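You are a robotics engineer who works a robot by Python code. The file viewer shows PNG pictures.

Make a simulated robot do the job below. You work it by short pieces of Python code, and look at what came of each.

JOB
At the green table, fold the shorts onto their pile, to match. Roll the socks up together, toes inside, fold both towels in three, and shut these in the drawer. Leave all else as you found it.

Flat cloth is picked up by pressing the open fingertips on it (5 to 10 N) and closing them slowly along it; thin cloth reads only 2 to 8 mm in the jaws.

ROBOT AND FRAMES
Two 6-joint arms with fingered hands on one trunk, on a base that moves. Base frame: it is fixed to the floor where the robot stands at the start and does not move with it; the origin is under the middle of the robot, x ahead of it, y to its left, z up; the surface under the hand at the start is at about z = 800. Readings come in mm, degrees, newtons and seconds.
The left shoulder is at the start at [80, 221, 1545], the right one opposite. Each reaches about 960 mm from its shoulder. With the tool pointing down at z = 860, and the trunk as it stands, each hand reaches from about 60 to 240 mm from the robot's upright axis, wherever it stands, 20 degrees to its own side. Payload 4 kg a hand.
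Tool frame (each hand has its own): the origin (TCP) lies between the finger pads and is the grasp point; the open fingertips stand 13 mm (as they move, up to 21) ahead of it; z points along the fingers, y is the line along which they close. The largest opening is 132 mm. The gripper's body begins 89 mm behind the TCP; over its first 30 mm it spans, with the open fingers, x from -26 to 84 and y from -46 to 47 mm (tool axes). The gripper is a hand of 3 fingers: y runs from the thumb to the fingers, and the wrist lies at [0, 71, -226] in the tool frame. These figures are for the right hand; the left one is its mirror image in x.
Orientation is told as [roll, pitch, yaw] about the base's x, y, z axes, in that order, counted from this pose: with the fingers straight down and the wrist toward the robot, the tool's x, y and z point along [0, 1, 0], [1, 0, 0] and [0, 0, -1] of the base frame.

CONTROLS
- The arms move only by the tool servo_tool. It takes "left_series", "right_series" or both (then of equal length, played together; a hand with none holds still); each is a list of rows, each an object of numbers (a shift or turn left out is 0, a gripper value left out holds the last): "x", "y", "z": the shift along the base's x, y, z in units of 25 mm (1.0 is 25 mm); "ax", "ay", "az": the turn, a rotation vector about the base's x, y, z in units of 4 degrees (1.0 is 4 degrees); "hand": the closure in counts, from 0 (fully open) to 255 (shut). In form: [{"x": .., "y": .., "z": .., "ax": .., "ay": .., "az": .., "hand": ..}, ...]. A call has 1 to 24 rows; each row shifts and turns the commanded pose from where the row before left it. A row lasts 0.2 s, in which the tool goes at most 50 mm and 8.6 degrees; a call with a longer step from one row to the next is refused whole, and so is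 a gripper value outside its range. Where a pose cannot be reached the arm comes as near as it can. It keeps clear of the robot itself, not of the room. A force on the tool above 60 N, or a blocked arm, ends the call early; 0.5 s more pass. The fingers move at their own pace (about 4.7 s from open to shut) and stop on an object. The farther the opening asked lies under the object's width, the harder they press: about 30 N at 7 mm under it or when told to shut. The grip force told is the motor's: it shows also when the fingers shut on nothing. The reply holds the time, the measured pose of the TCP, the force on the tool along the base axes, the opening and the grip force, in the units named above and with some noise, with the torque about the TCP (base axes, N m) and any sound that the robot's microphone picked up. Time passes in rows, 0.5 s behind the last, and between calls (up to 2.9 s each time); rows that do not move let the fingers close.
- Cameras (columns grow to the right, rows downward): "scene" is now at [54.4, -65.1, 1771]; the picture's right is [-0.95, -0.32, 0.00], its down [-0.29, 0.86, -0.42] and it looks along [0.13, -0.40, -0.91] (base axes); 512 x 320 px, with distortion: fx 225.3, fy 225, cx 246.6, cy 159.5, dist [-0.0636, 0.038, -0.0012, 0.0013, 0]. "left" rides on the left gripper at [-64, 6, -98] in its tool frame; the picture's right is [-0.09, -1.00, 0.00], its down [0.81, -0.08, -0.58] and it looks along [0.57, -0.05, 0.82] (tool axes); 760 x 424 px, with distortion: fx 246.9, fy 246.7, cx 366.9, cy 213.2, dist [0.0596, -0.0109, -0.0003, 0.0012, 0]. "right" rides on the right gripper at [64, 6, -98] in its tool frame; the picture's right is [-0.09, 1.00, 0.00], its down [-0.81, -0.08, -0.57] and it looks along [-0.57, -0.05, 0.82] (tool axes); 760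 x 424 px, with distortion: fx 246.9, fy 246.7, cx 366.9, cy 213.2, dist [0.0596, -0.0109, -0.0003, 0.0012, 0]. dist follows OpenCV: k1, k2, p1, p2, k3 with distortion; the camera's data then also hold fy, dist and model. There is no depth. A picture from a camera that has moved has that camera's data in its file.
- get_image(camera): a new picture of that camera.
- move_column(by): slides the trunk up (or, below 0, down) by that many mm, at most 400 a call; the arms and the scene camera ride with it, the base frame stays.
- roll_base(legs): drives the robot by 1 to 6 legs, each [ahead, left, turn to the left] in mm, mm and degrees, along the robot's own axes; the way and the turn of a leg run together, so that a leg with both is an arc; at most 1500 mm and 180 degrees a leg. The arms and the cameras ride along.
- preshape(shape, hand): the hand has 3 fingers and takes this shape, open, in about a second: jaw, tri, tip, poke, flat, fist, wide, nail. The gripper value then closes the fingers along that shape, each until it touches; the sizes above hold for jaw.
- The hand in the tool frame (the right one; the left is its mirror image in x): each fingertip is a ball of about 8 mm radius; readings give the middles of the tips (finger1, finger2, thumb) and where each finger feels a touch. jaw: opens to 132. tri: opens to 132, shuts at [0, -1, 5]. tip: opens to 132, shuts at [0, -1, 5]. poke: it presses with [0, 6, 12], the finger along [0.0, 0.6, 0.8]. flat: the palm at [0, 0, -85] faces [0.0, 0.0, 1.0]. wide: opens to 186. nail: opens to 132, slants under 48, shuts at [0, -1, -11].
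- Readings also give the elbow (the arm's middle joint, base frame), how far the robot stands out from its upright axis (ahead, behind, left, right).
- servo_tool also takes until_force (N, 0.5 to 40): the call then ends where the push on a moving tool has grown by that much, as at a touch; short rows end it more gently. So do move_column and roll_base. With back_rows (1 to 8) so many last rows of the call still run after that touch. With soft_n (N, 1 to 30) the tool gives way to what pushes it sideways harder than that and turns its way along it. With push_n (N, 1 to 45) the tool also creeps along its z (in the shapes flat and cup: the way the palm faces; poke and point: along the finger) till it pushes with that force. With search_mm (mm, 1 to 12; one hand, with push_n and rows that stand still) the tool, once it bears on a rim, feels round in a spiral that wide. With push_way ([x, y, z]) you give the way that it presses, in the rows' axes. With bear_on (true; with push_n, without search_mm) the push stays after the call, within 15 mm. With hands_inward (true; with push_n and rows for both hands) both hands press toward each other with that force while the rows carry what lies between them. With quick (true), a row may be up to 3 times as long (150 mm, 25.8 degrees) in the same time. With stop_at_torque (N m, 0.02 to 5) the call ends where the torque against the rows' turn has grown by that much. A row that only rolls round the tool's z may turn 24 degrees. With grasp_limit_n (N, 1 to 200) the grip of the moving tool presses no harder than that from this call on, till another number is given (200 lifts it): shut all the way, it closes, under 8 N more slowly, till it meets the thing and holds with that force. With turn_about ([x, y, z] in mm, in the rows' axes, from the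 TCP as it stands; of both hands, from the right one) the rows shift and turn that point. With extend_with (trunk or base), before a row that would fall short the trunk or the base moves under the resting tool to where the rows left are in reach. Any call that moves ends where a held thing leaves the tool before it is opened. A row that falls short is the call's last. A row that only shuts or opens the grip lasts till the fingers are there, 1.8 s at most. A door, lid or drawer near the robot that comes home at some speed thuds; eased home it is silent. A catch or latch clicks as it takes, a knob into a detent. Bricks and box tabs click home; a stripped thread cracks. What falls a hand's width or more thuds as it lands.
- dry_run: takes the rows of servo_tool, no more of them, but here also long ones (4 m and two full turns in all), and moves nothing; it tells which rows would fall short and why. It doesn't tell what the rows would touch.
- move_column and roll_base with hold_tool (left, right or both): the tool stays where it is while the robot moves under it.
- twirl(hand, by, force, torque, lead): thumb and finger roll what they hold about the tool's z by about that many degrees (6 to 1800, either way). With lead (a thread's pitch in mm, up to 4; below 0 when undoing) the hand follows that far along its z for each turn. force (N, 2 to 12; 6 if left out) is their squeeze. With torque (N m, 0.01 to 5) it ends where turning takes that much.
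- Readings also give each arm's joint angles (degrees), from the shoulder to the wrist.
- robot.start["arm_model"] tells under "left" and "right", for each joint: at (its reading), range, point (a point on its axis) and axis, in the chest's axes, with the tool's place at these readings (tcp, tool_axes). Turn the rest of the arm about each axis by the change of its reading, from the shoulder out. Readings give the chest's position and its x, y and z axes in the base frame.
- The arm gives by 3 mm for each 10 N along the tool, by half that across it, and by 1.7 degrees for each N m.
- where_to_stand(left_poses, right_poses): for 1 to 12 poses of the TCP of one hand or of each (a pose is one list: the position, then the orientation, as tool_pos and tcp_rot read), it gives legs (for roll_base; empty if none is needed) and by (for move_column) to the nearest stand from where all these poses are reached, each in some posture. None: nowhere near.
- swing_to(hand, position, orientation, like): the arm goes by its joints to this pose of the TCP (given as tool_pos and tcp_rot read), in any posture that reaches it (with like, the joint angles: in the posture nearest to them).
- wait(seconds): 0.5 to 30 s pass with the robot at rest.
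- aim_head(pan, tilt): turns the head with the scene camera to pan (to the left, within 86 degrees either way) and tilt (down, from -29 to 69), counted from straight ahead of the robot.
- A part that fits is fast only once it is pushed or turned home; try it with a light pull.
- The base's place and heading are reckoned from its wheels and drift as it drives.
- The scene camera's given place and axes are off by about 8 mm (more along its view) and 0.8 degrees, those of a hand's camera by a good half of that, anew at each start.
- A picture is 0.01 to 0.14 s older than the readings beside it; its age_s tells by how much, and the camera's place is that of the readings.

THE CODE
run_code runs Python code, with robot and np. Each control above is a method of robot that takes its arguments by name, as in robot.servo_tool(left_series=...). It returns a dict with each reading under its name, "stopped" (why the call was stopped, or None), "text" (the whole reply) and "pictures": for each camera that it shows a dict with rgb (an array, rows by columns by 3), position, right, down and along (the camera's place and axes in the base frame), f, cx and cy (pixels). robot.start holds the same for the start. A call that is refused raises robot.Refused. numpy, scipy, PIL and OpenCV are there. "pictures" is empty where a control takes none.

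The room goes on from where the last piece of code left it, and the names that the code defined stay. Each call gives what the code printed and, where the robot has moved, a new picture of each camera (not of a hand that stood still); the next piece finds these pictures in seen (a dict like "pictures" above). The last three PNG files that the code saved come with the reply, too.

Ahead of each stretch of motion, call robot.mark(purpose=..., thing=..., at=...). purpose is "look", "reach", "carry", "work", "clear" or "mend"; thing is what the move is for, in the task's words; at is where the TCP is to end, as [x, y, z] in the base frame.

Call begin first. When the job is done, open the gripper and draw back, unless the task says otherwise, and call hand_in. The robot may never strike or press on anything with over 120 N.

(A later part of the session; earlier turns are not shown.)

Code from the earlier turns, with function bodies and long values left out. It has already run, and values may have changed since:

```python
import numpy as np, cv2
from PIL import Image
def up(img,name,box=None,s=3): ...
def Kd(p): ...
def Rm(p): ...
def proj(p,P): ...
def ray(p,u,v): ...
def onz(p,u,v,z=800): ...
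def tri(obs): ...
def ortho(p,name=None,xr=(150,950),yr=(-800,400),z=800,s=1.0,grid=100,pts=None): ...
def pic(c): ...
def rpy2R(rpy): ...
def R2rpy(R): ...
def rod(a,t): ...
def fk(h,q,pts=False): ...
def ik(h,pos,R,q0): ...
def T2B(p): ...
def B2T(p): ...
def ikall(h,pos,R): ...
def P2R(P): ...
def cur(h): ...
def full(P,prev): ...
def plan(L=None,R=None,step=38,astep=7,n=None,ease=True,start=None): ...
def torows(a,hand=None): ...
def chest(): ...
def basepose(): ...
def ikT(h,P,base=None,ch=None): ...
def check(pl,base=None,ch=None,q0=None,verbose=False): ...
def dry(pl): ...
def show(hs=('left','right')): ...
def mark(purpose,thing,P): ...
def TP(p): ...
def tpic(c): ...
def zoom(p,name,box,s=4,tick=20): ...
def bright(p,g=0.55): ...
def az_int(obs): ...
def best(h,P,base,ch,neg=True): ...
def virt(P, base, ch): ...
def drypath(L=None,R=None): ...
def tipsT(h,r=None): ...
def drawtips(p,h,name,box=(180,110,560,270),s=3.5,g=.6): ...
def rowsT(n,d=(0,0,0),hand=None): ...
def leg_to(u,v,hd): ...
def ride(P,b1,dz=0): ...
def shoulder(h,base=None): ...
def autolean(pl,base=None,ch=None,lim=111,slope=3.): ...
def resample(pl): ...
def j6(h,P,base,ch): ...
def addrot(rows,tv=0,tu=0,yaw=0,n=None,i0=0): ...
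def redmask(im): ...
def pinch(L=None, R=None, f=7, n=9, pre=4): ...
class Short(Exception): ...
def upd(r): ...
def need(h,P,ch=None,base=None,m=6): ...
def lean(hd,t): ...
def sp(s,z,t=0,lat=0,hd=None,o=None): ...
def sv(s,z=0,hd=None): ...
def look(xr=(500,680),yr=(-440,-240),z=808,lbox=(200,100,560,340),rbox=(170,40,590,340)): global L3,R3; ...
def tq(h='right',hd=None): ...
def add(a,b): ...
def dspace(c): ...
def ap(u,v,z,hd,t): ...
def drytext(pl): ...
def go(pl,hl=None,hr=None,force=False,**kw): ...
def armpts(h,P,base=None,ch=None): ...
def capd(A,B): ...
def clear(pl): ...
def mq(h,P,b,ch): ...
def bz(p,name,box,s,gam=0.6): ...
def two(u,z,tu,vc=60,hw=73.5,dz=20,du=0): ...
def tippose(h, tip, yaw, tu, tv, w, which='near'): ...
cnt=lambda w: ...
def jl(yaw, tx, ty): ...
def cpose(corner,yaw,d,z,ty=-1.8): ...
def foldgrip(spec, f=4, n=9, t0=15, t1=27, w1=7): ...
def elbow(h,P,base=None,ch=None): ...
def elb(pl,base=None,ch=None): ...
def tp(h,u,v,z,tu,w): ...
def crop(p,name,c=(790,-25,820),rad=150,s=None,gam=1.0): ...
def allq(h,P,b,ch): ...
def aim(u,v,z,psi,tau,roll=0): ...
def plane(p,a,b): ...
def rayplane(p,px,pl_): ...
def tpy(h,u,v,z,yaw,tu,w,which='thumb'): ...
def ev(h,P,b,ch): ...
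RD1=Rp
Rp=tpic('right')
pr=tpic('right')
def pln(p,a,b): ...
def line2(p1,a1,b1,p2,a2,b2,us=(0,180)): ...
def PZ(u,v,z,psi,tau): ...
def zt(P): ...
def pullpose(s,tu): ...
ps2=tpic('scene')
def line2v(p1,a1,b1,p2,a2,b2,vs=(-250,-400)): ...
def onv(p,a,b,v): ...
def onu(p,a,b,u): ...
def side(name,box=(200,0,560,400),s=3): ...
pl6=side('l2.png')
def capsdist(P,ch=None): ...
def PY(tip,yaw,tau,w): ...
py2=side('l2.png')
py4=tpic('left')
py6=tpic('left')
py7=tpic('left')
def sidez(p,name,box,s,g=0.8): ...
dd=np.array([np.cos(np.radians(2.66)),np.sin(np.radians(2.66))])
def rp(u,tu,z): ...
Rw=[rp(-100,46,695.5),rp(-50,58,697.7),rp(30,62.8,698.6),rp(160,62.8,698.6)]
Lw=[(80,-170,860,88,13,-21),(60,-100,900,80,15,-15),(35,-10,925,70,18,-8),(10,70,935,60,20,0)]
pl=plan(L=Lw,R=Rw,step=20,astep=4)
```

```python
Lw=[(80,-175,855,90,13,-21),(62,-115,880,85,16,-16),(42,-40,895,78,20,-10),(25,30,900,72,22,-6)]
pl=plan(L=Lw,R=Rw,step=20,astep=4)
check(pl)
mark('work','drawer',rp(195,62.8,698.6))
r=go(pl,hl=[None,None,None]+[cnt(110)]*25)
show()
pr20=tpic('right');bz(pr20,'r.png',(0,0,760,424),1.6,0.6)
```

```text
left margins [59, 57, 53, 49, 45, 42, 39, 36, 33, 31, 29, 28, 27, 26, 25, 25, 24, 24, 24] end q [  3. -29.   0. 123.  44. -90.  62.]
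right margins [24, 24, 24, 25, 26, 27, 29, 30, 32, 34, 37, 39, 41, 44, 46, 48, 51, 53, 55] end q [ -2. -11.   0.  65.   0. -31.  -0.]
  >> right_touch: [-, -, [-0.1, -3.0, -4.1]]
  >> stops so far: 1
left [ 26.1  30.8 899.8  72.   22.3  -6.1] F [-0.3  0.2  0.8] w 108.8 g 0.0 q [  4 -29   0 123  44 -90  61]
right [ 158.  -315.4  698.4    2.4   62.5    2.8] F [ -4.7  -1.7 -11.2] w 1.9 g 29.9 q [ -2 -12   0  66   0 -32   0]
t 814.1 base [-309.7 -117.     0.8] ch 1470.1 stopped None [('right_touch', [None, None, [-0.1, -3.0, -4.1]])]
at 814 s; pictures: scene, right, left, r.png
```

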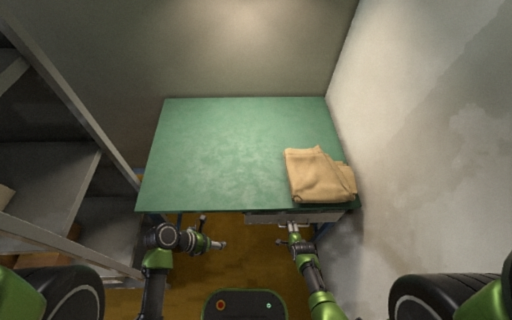

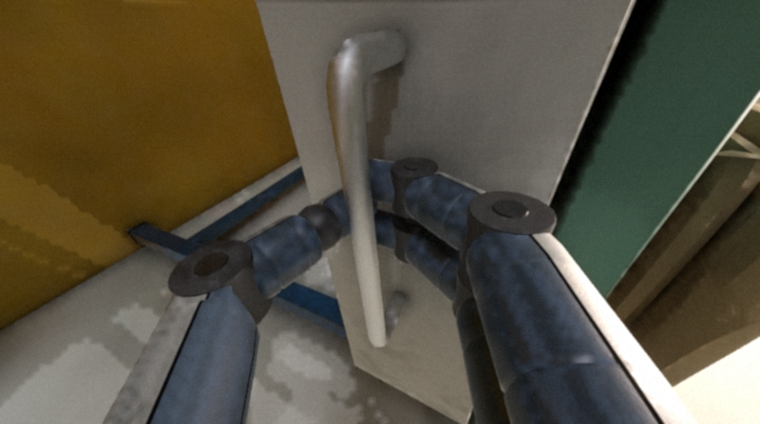

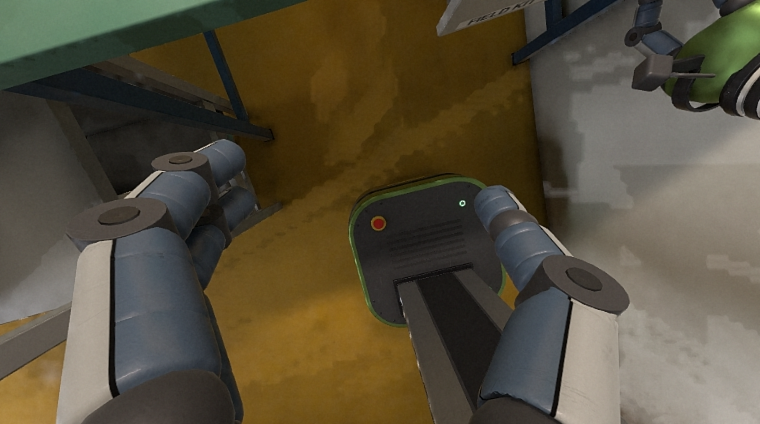

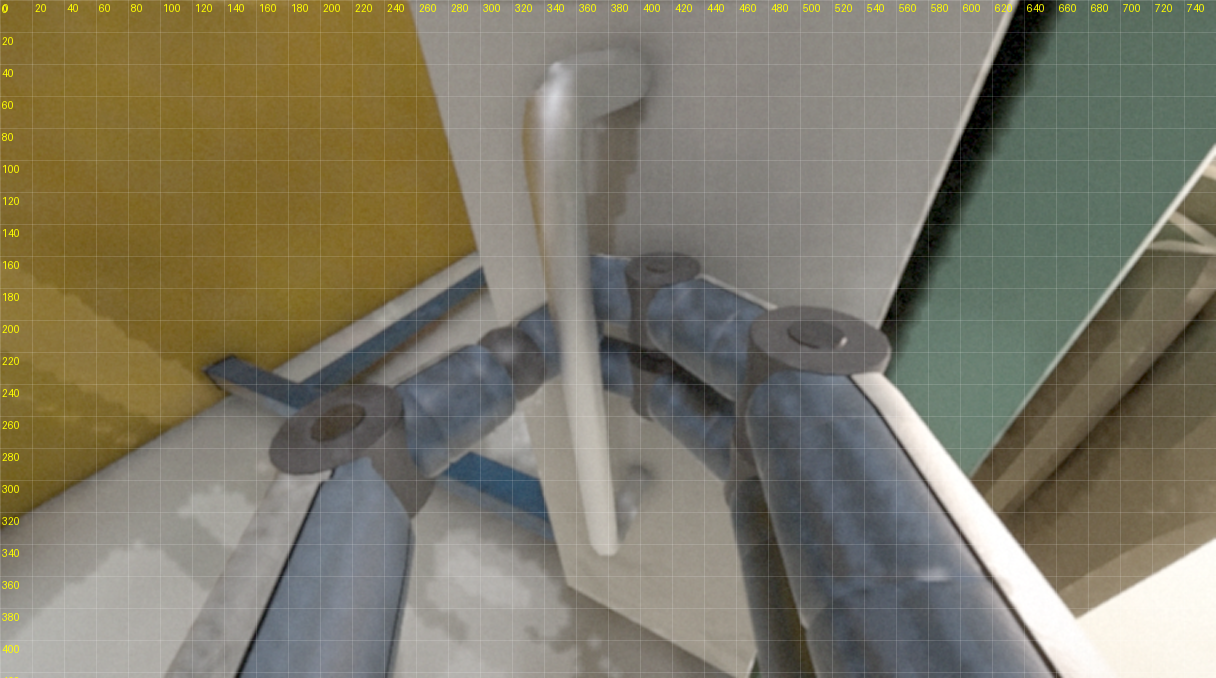

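```python
rows=rowsT(5,(24*dd[0],24*dd[1],-2))+rowsT(10,(22*dd[0],22*dd[1],0))
r=upd(robot.servo_tool(right_series=rows,until_force=9))
show(('right',))
pr21=tpic('right');bz(pr21,'r.png',(0,0,760,424),1.6,0.6)
pl21=tpic('left');bz(pl21,'l.png',(380,0,760,200),3,0.6)
```

```text
>> stops so far: 1
  >> stopped in row 2 (right hand): the held thing left the tool; the commanded pose is now the measured one
right [ 163.8 -315.3  697.5    2.5   62.7    2.9] F [ -3.9  -1.3 -10.8] w 1.6 g 30.3 q [ -2 -11   0  65   0 -31   0]
t 815.4 base [-309.7 -117.     0.8] ch 1470.2 stopped stopped in row 2 (right hand): the held thing left the tool; the commanded pose is now the measured one []
at 815 s; pictures: scene, right, r.png, l.png
```

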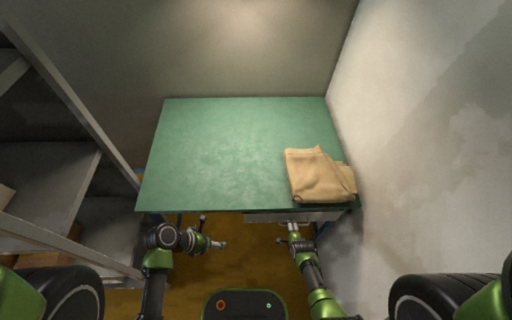

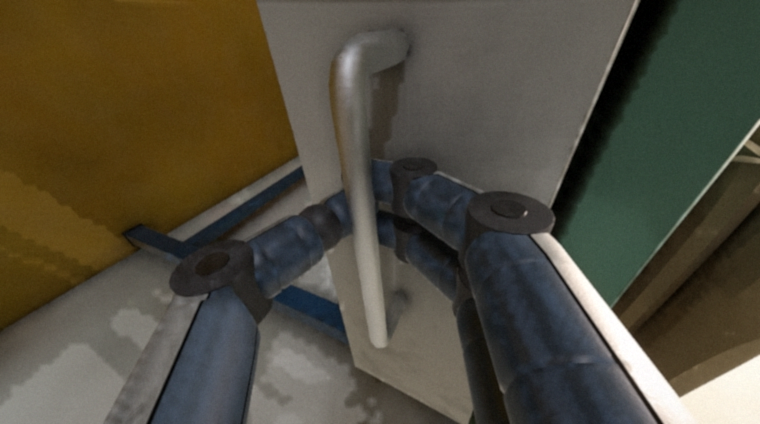

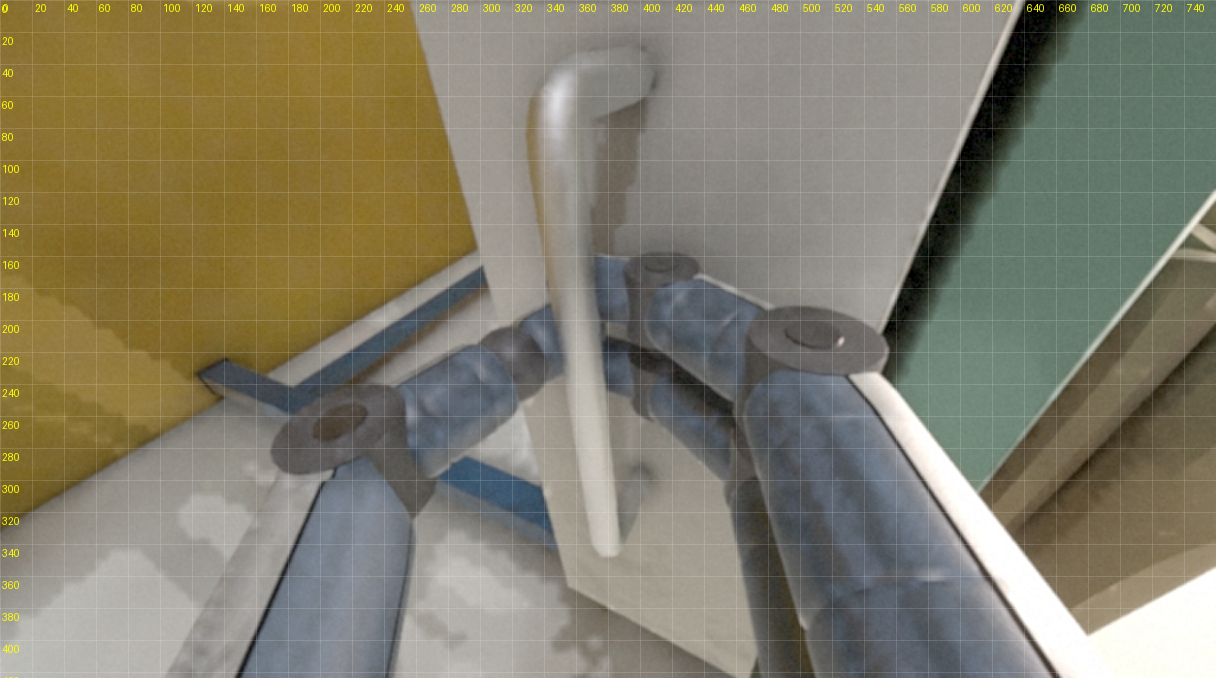

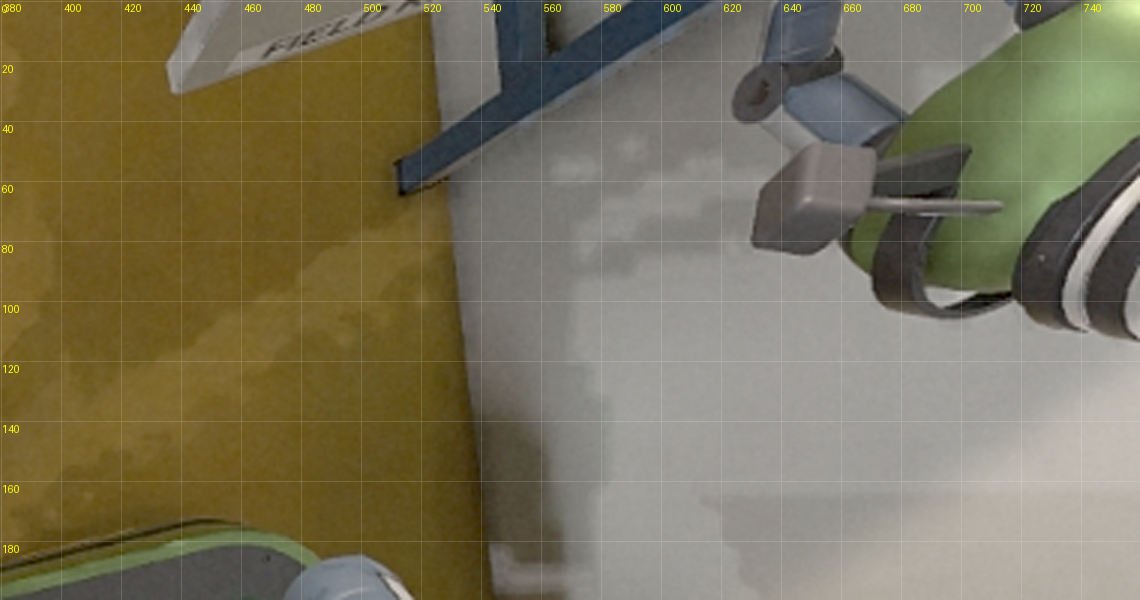

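```python
rows=rowsT(4,(18*dd[0],18*dd[1],-1.5))+rowsT(10,(22*dd[0],22*dd[1],0))
r=upd(robot.servo_tool(right_series=rows,until_force=9))
show(('right',))
pr21=tpic('right');bz(pr21,'r.png',(0,0,760,424),1.6,0.6)
```

```text
>> right_touch: [-, -, [-0.1, -8.8, -21.9]]
  >> stops so far: 1
right [ 201.1 -313.9  696.6    2.5   62.5    2.9] F [-5.  -2.4 -2.5] w 1.6 g 30.2 q [ -2  -5   0  59   0 -32   0]
t 818.6 base [-309.7 -117.     0.8] ch 1470.2 stopped None [('right_touch', [None, None, [-0.1, -8.8, -21.9]])]
at 819 s; pictures: scene, right, r.png
```

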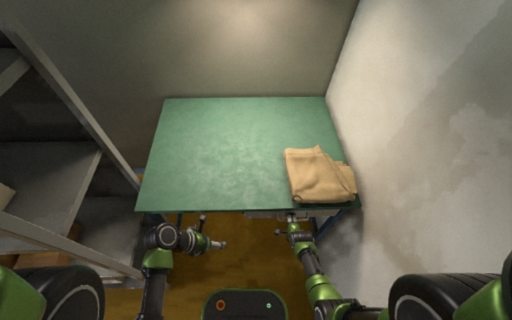

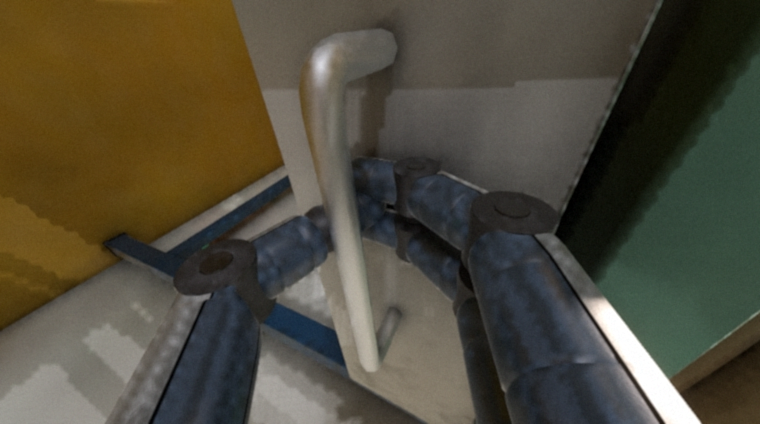

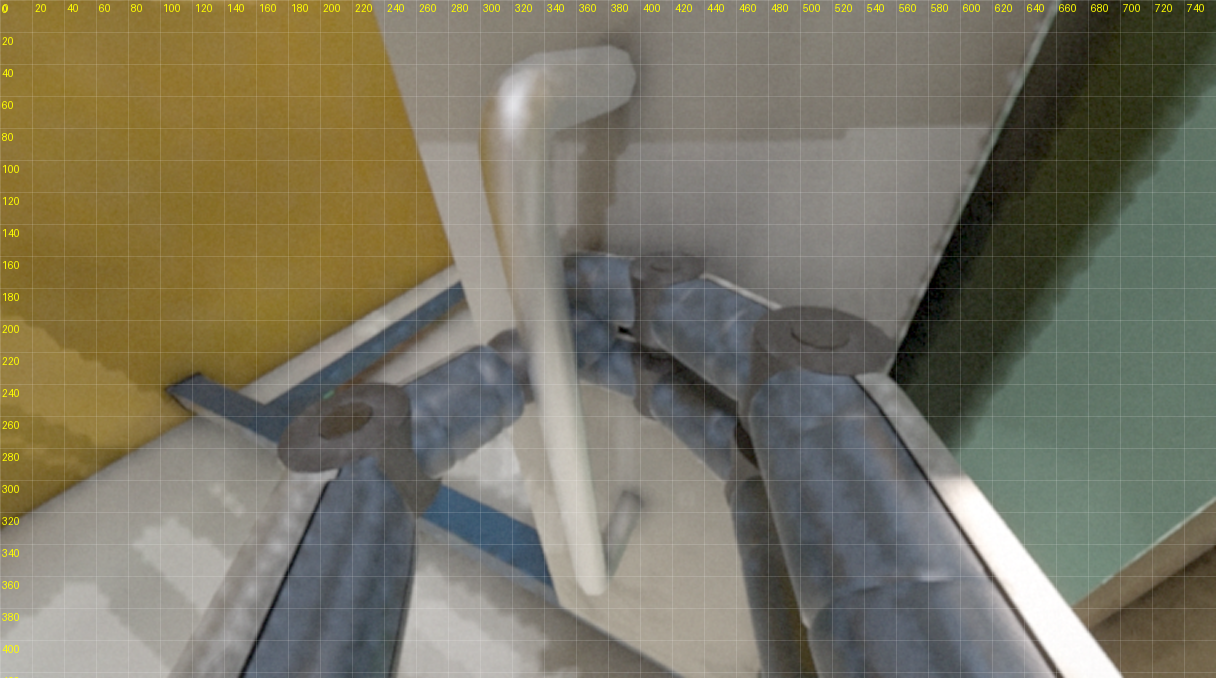

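```python
cands=[(k,np.round(v['position'])) for k,v in list(globals().items()) if isinstance(v,dict) and 'rgb' in v and 'position' in v and 700<v['position'][2]<900 and -330<v['position'][1]<-150 and v['position'][0]<140]
print(cands)
def baru(p,a,b,z=704):
    n,c=pln(p,a,b);return np.linalg.solve(np.array([n,[0,1,0],[0,0,1]]),[c,-315,z]).round(1)
print('now',baru(pr21,(324,110),(369,350)),'at 158',baru(pr20,(347,110),(375,330)),'open',baru(pr,(356,110),(379,330)))
```

```text
[('p', array([-144., -266.,  747.])), ('Rp', array([ 104., -254.,  750.])), ('RD0', array([ -21., -247.,  808.])), ('RD1', array([  36., -255.,  755.])), ('pr', array([-144., -266.,  747.])), ('pl2', array([  31., -238.,  817.])), ('pl3', array([  45., -238.,  783.])), ('pl4', array([  55., -271.,  880.])), ('pl5', array([ 112., -271.,  843.])), ('pl6', array([ 108., -275.,  886.])), ('pl7', array([  98., -275.,  867.])), ('pr8', array([-190., -268.,  773.])), ('pr20', array([  71., -255.,  748.])), ('pr21', array([ 114., -253.,  746.]))]
now [ 171.7 -315.   704. ] at 158 [ 141.3 -315.   704. ] open [ -69. -315.  704.]
at 819 s; pictures: none, as the robot has not moved
```

```python
bz(Rp,'a.png',(0,0,760,424),1.6,0.6);bz(RD1,'b.png',(0,0,760,424),1.6,0.6)
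```

```text
at 819 s; pictures: a.png, b.png
```

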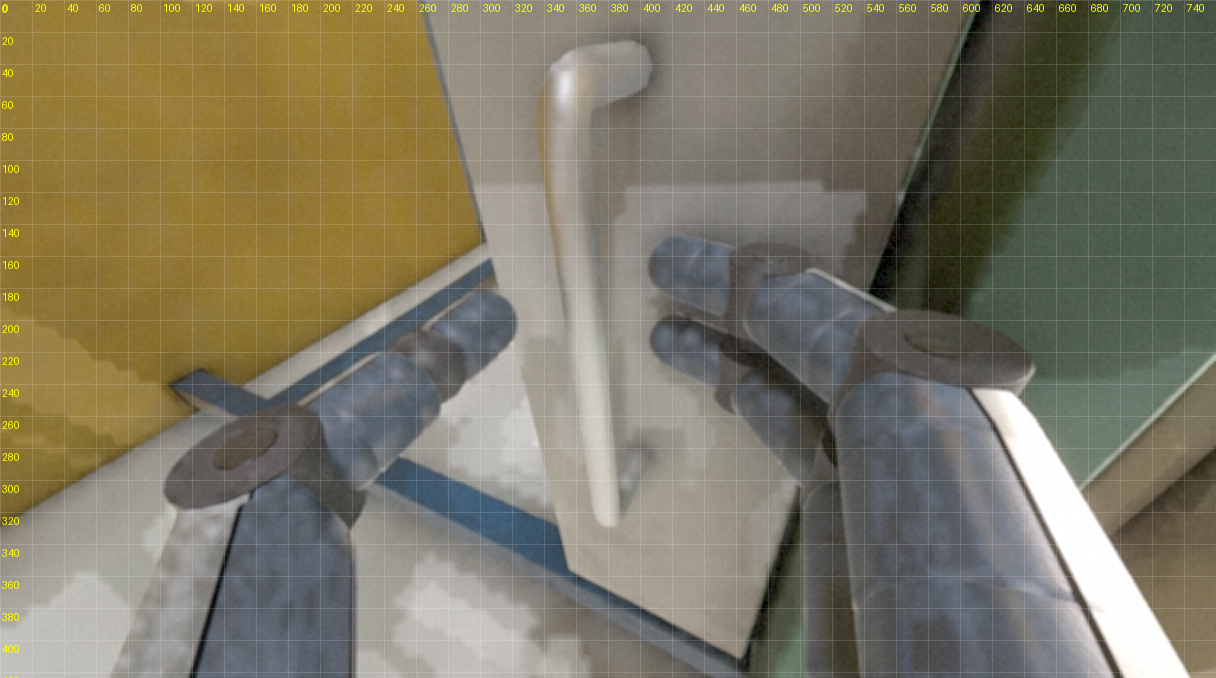

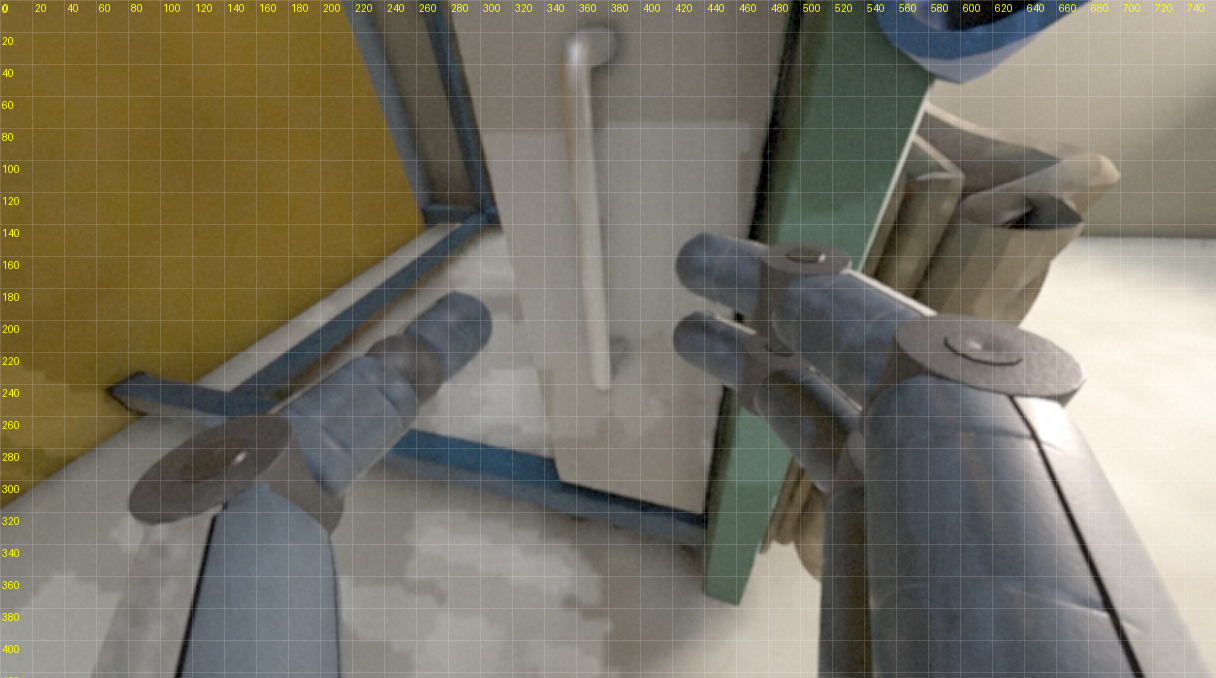

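```python
feats={'low right corner':((356,356),(349.5,300),(350,378)),'far bar end':((381,328),(377,243),(372,371)),'near post base':((406,38),(384,28),(397,46))}
for k,(a,b,c) in feats.items():
    X,e=tri([(Rp,*a),(RD1,*b)]);
    ss=np.arange(-20,10,0.25);pp=proj(pr21,X[None]+ss[:,None]*np.r_[dd,0]);d=np.linalg.norm(pp-np.array(c),axis=1)
    print(k,X.round(1),e,'proj now',proj(pr21,X).round(1),'seen',c,'best shift',ss[d.argmin()],d.min().round(1))
```

```text
low right corner [ 227.6 -553.6  645. ] [array([-1.4, -0.6]), array([1.2, 0.4])] proj now [[354.2 365.5]] seen (350, 378) best shift -12.75 1.8
far bar end [ 182.4 -394.1  706.8] [array([-1.5, -0.7]), array([1.1, 0.3])] proj now [[379.5 345.7]] seen (372, 371) best shift -13.5 3.4
near post base [ 229.4 -251.4  705. ] [array([-0.1,  1.5]), array([ 0.1, -1.1])] proj now [[408.5  41.5]] seen (397, 46) best shift -12.5 1.8
at 819 s; pictures: none, as the robot has not moved
```

```python
mark('work','drawer',rp(214,62.8,697))
rows=rowsT(12,(24*dd[0],24*dd[1],0))
r=upd(robot.servo_tool(right_series=rows,until_force=12))
show(('right',))
pr22=tpic('right');bz(pr22,'r.png',(0,0,760,424),1.6,0.6)
XS={k:tri([(Rp,*a),(RD1,*b)])[0] for k,(a,b,c) in feats.items()}
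for k,X in XS.items(): print(k,proj(pr22,X).round(1))
```

```text
>> right_touch: [-, -, [0.4, -7.9, -23.2]]
  >> heard: click
  >> stops so far: 1
  >> stopped in row 12 (right hand): the force on the tool changed by as much as was asked; the commanded pose now lies on the row's line, as far along as the tool got
right [ 214.  -313.1  696.     2.5   62.5    2.9] F [-5.  -3.7 -1.6] w 1.3 g 30.1 q [ -2  -3   0  57   0 -32   0]
t 821.5 base [-309.6 -116.9    0.8] ch 1470.2 stopped stopped in row 12 (right hand): the force on the tool changed by as much as was asked; the commanded pose now lies on the row's line, as far along as the tool got [('right_touch', [None, None, [0.4, -7.9, -23.2]]), ('heard', 'click')]
low right corner [[349.  377.8]]
far bar end [[370.6 369.4]]
near post base [[398.4  44.8]]
at 821 s; pictures: scene, right, r.png
```

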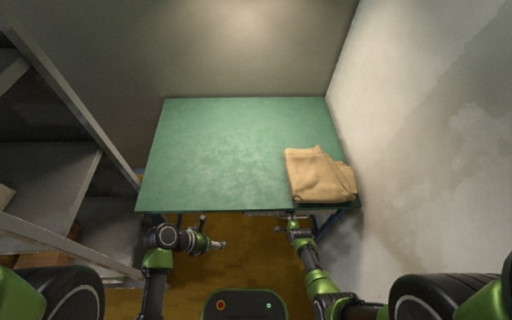

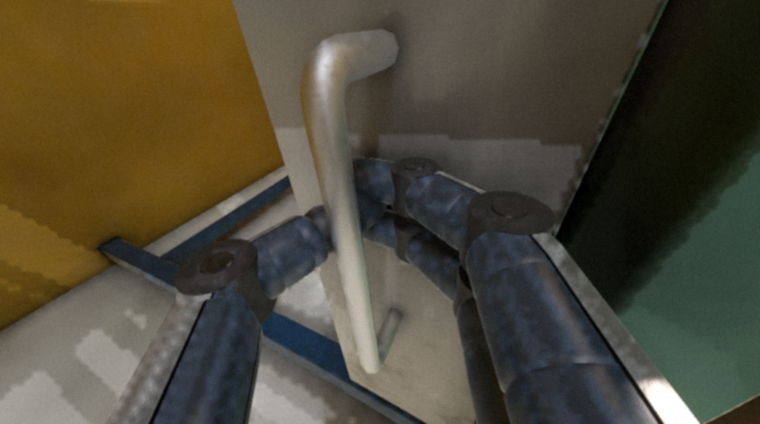

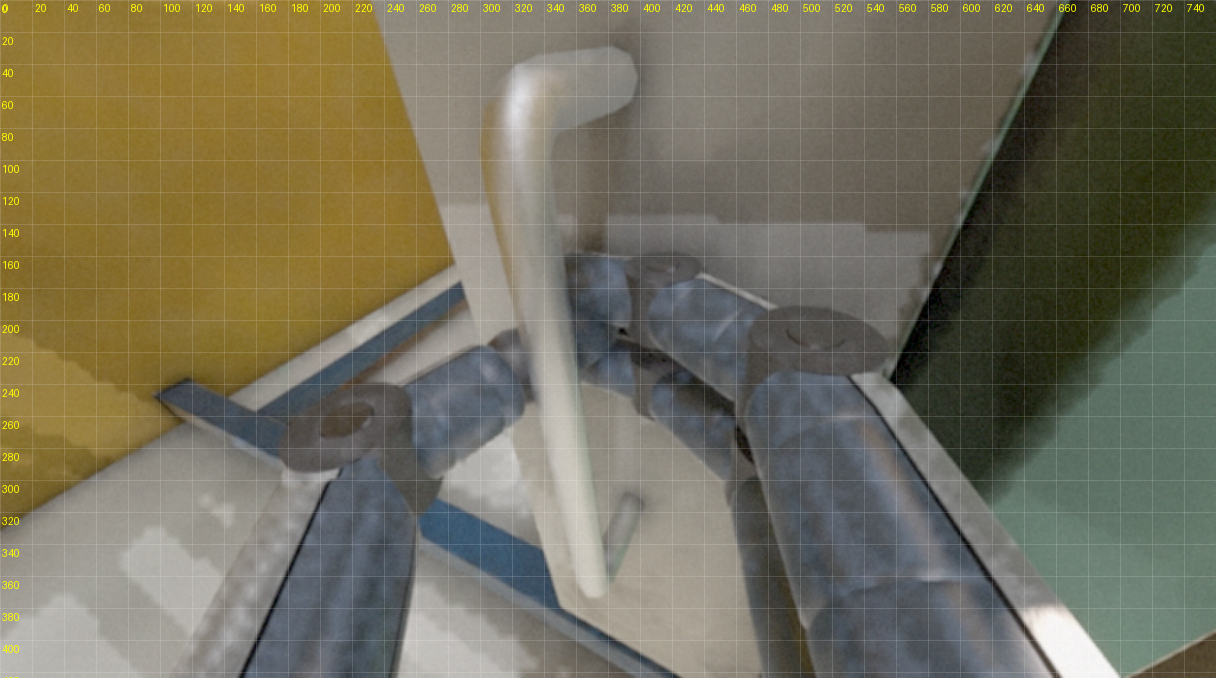

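```python
P0=cur('right')
A=[P0]+[np.r_[P0[:3]+(rp(204,62.6,697.5)[:3]-P0[:3])*k/4,P0[3:]] for k in range(1,5)]
A+=[np.r_[rp(204-11*k/4,62.6,697.5+1.5*k/4)[:3],P0[3:]] for k in range(1,5)]
pl2_=plan(R=[rp(170,62.6,704),rp(110,58,745),(30,-325,850,2.5,42,2)],step=26,start={'right':A[-1]})
pl={'right':np.r_[np.array(A),pl2_['right'][1:]]}
N=len(pl['right'])-1;print(N);check(pl);elb(pl);clear(pl)
hr=[cnt(38)]*12+[cnt(110)]*20
print(pl['right'][8:14].round())
mark('clear','drawer',pl['right'][-1])
r=go(pl,hr=hr)
show()
pr23=tpic('right');bz(pr23,'r.png',(0,0,760,424),1.6,0.6)
ps15=tpic('scene');ps15['rgb']=np.mean([pic('scene')['rgb'].astype(float) for i in range(6)],0).astype(np.uint8)
bz(ps15,'s.png',(120,85,380,260),5,0.8)
```

```text
19
right margins [54, 55, 55, 56, 56, 57, 57, 58, 58, 57, 54, 50, 46, 43, 40, 37, 35, 33, 31, 29] end q [ -0. -34.   0. 118.   0. -82.  -2.]
right elbow v [-331, -332, -332, -332, -332, -334, -336, -336, -337, -334, -335]
clearance [262, 262, 262, 263, 264, 265, 252, 244, 232, 227]
[[ 193. -315.  699.    3.   63.    3.]
 [ 182. -315.  701.    3.   63.    3.]
 [ 163. -316.  706.    2.   63.    3.]
 [ 143. -317.  718.    2.   61.    3.]
 [ 123. -318.  733.    2.   60.    3.]
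 [ 106. -319.  749.    2.   58.    3.]]
  >> stops so far: 1
left [ 25.1  31.2 900.1  72.   22.4  -6.1] F [-0.2  0.5  1.1] w 108.8 g 0.0 q [  4 -29   0 123  44 -90  61]
right [  30.7 -325.5  851.7    2.6   42.1    2.1] F [-0.8 -1.8 -1.5] w 111.0 g 0.1 q [  0 -34   0 118   0 -82  -1]
t 825.9 base [-309.7 -117.     0.8] ch 1470.2 stopped None []
at 826 s; pictures: scene, right, r.png, s.png
```

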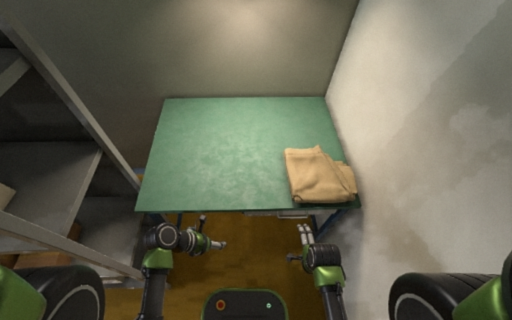

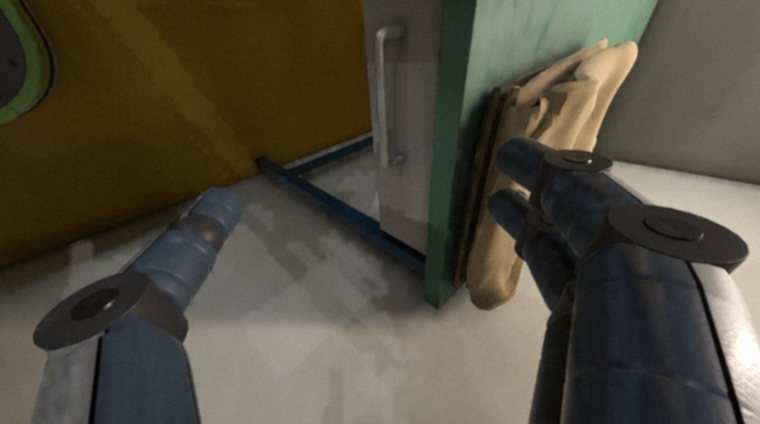

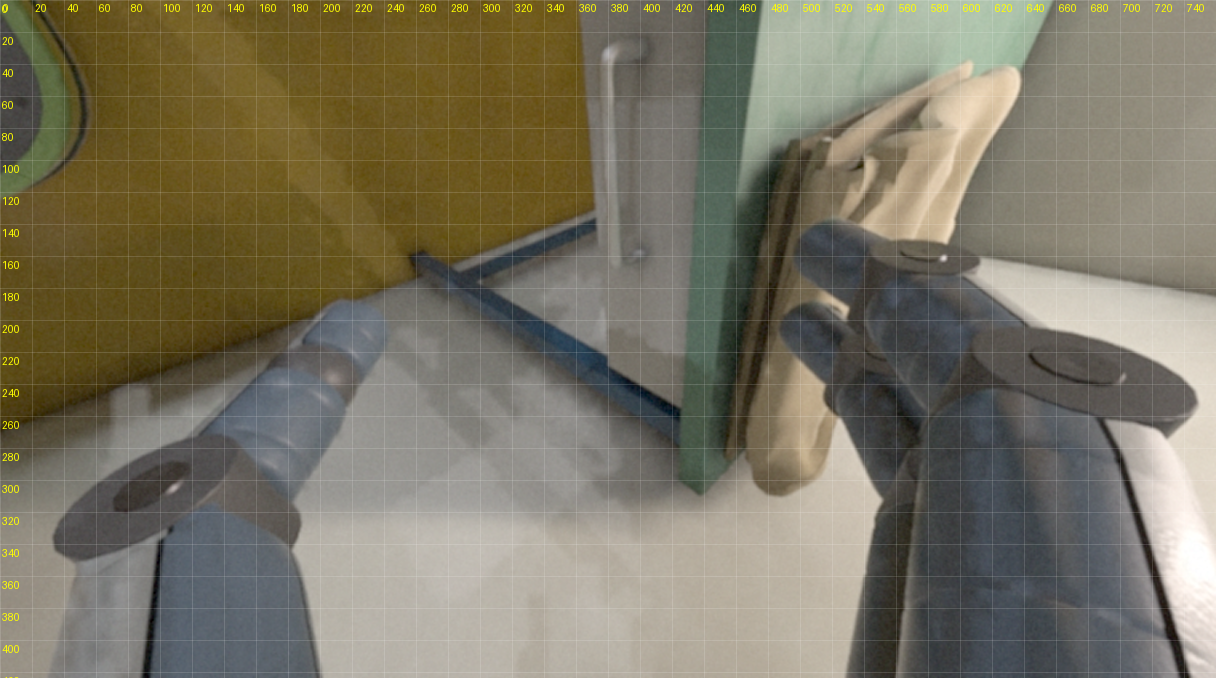

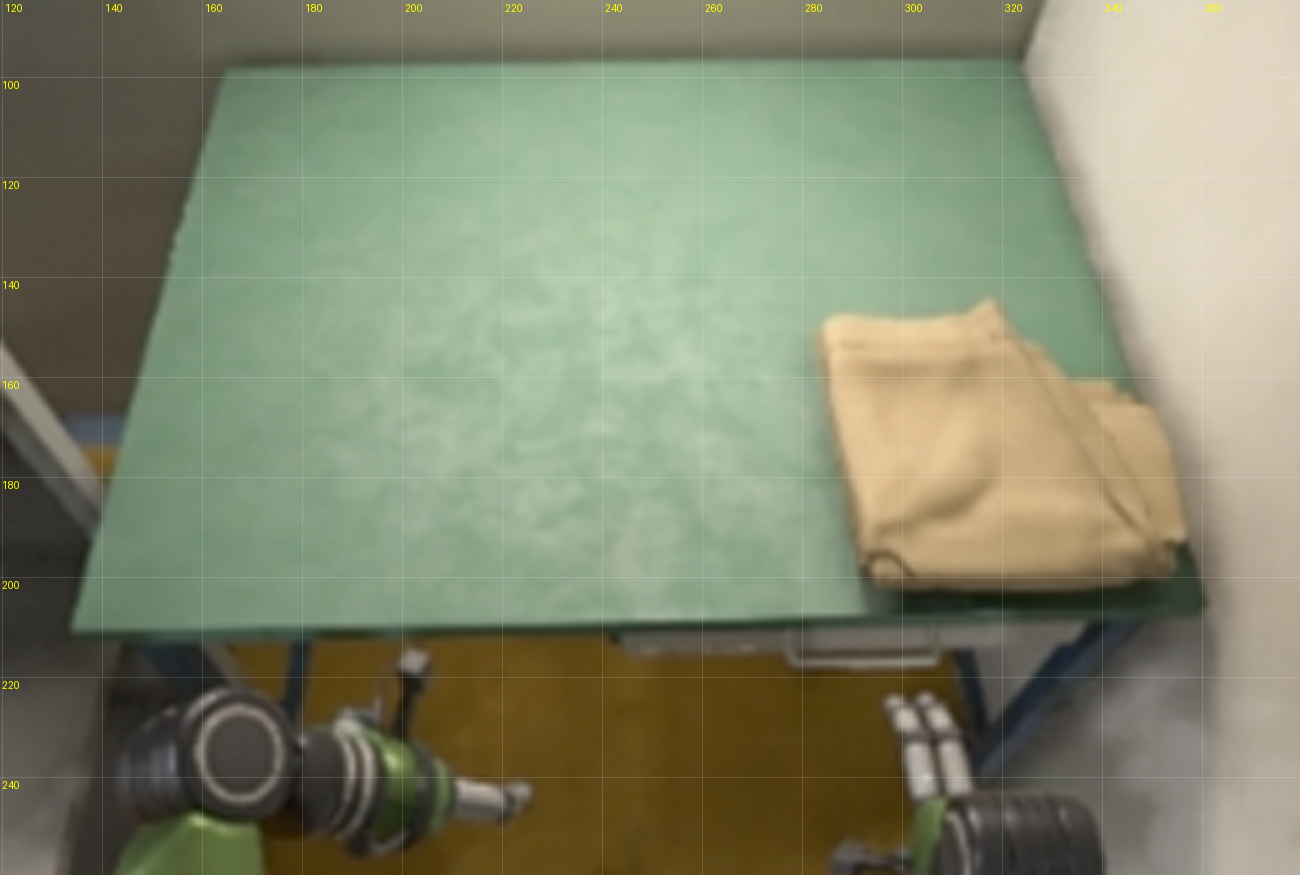

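```python
for k,X in XS.items(): print(k,proj(pr23,X).round(1),'if 8 mm open',proj(pr23,X-8*np.r_[dd,0]).round(1))
bz(pr23,'r.png',(350,10,450,250),5,0.6)
a=ps2['rgb'][140:208,280:362].astype(float);b=ps15['rgb'][140:208,280:362].astype(float)
Image.fromarray(np.hstack([a,b]).astype(np.uint8)).resize((164*7,68*7),Image.BICUBIC).save('s.png')
```

```text
low right corner [[378.6 229.2]] if 8 mm open [[375.6 231.2]]
far bar end [[382.5 167.5]] if 8 mm open [[378.2 169.6]]
near post base [[408.8  30.4]] if 8 mm open [[403.9  31.1]]
at 826 s; pictures: r.png, s.png
```

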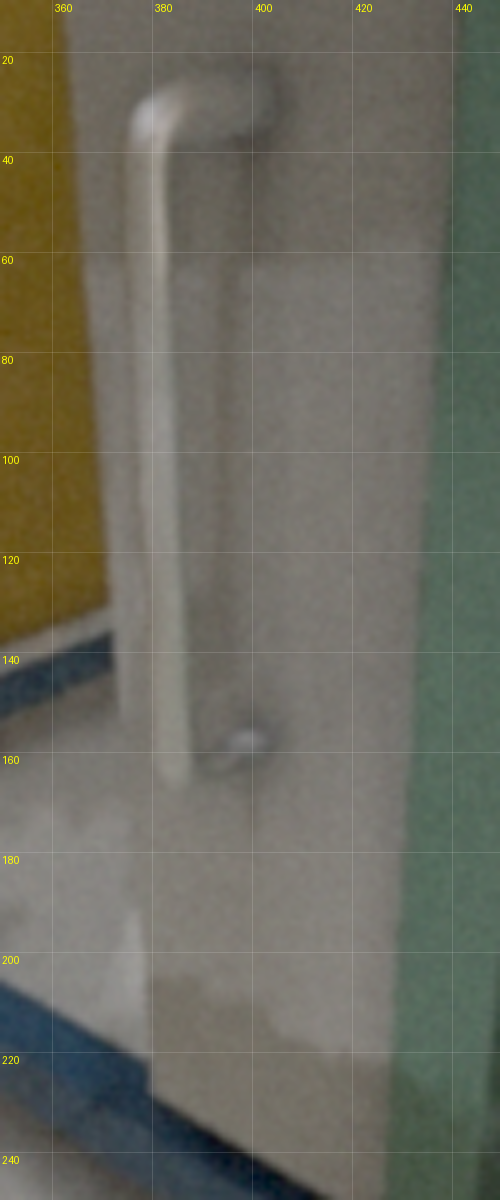

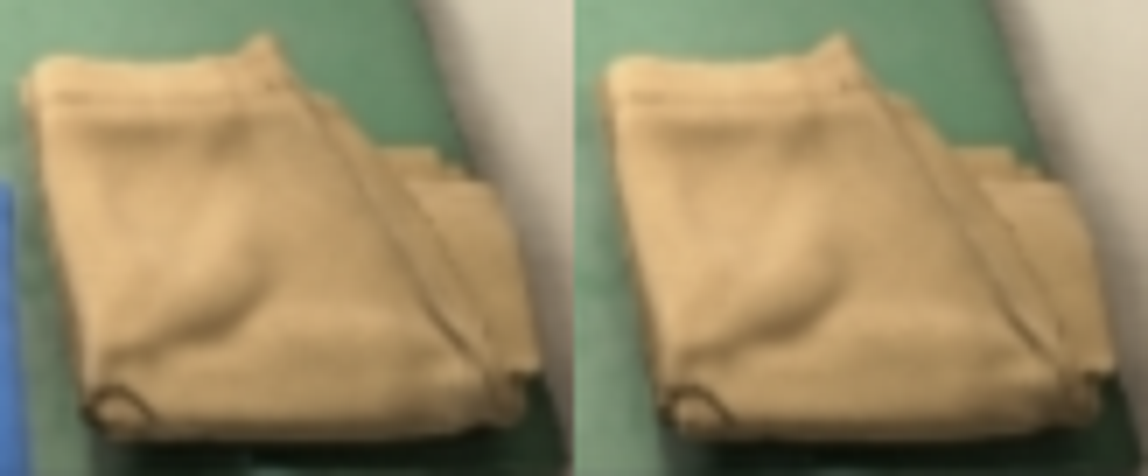

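Request:
hand_in()

```text
Handed in.
```

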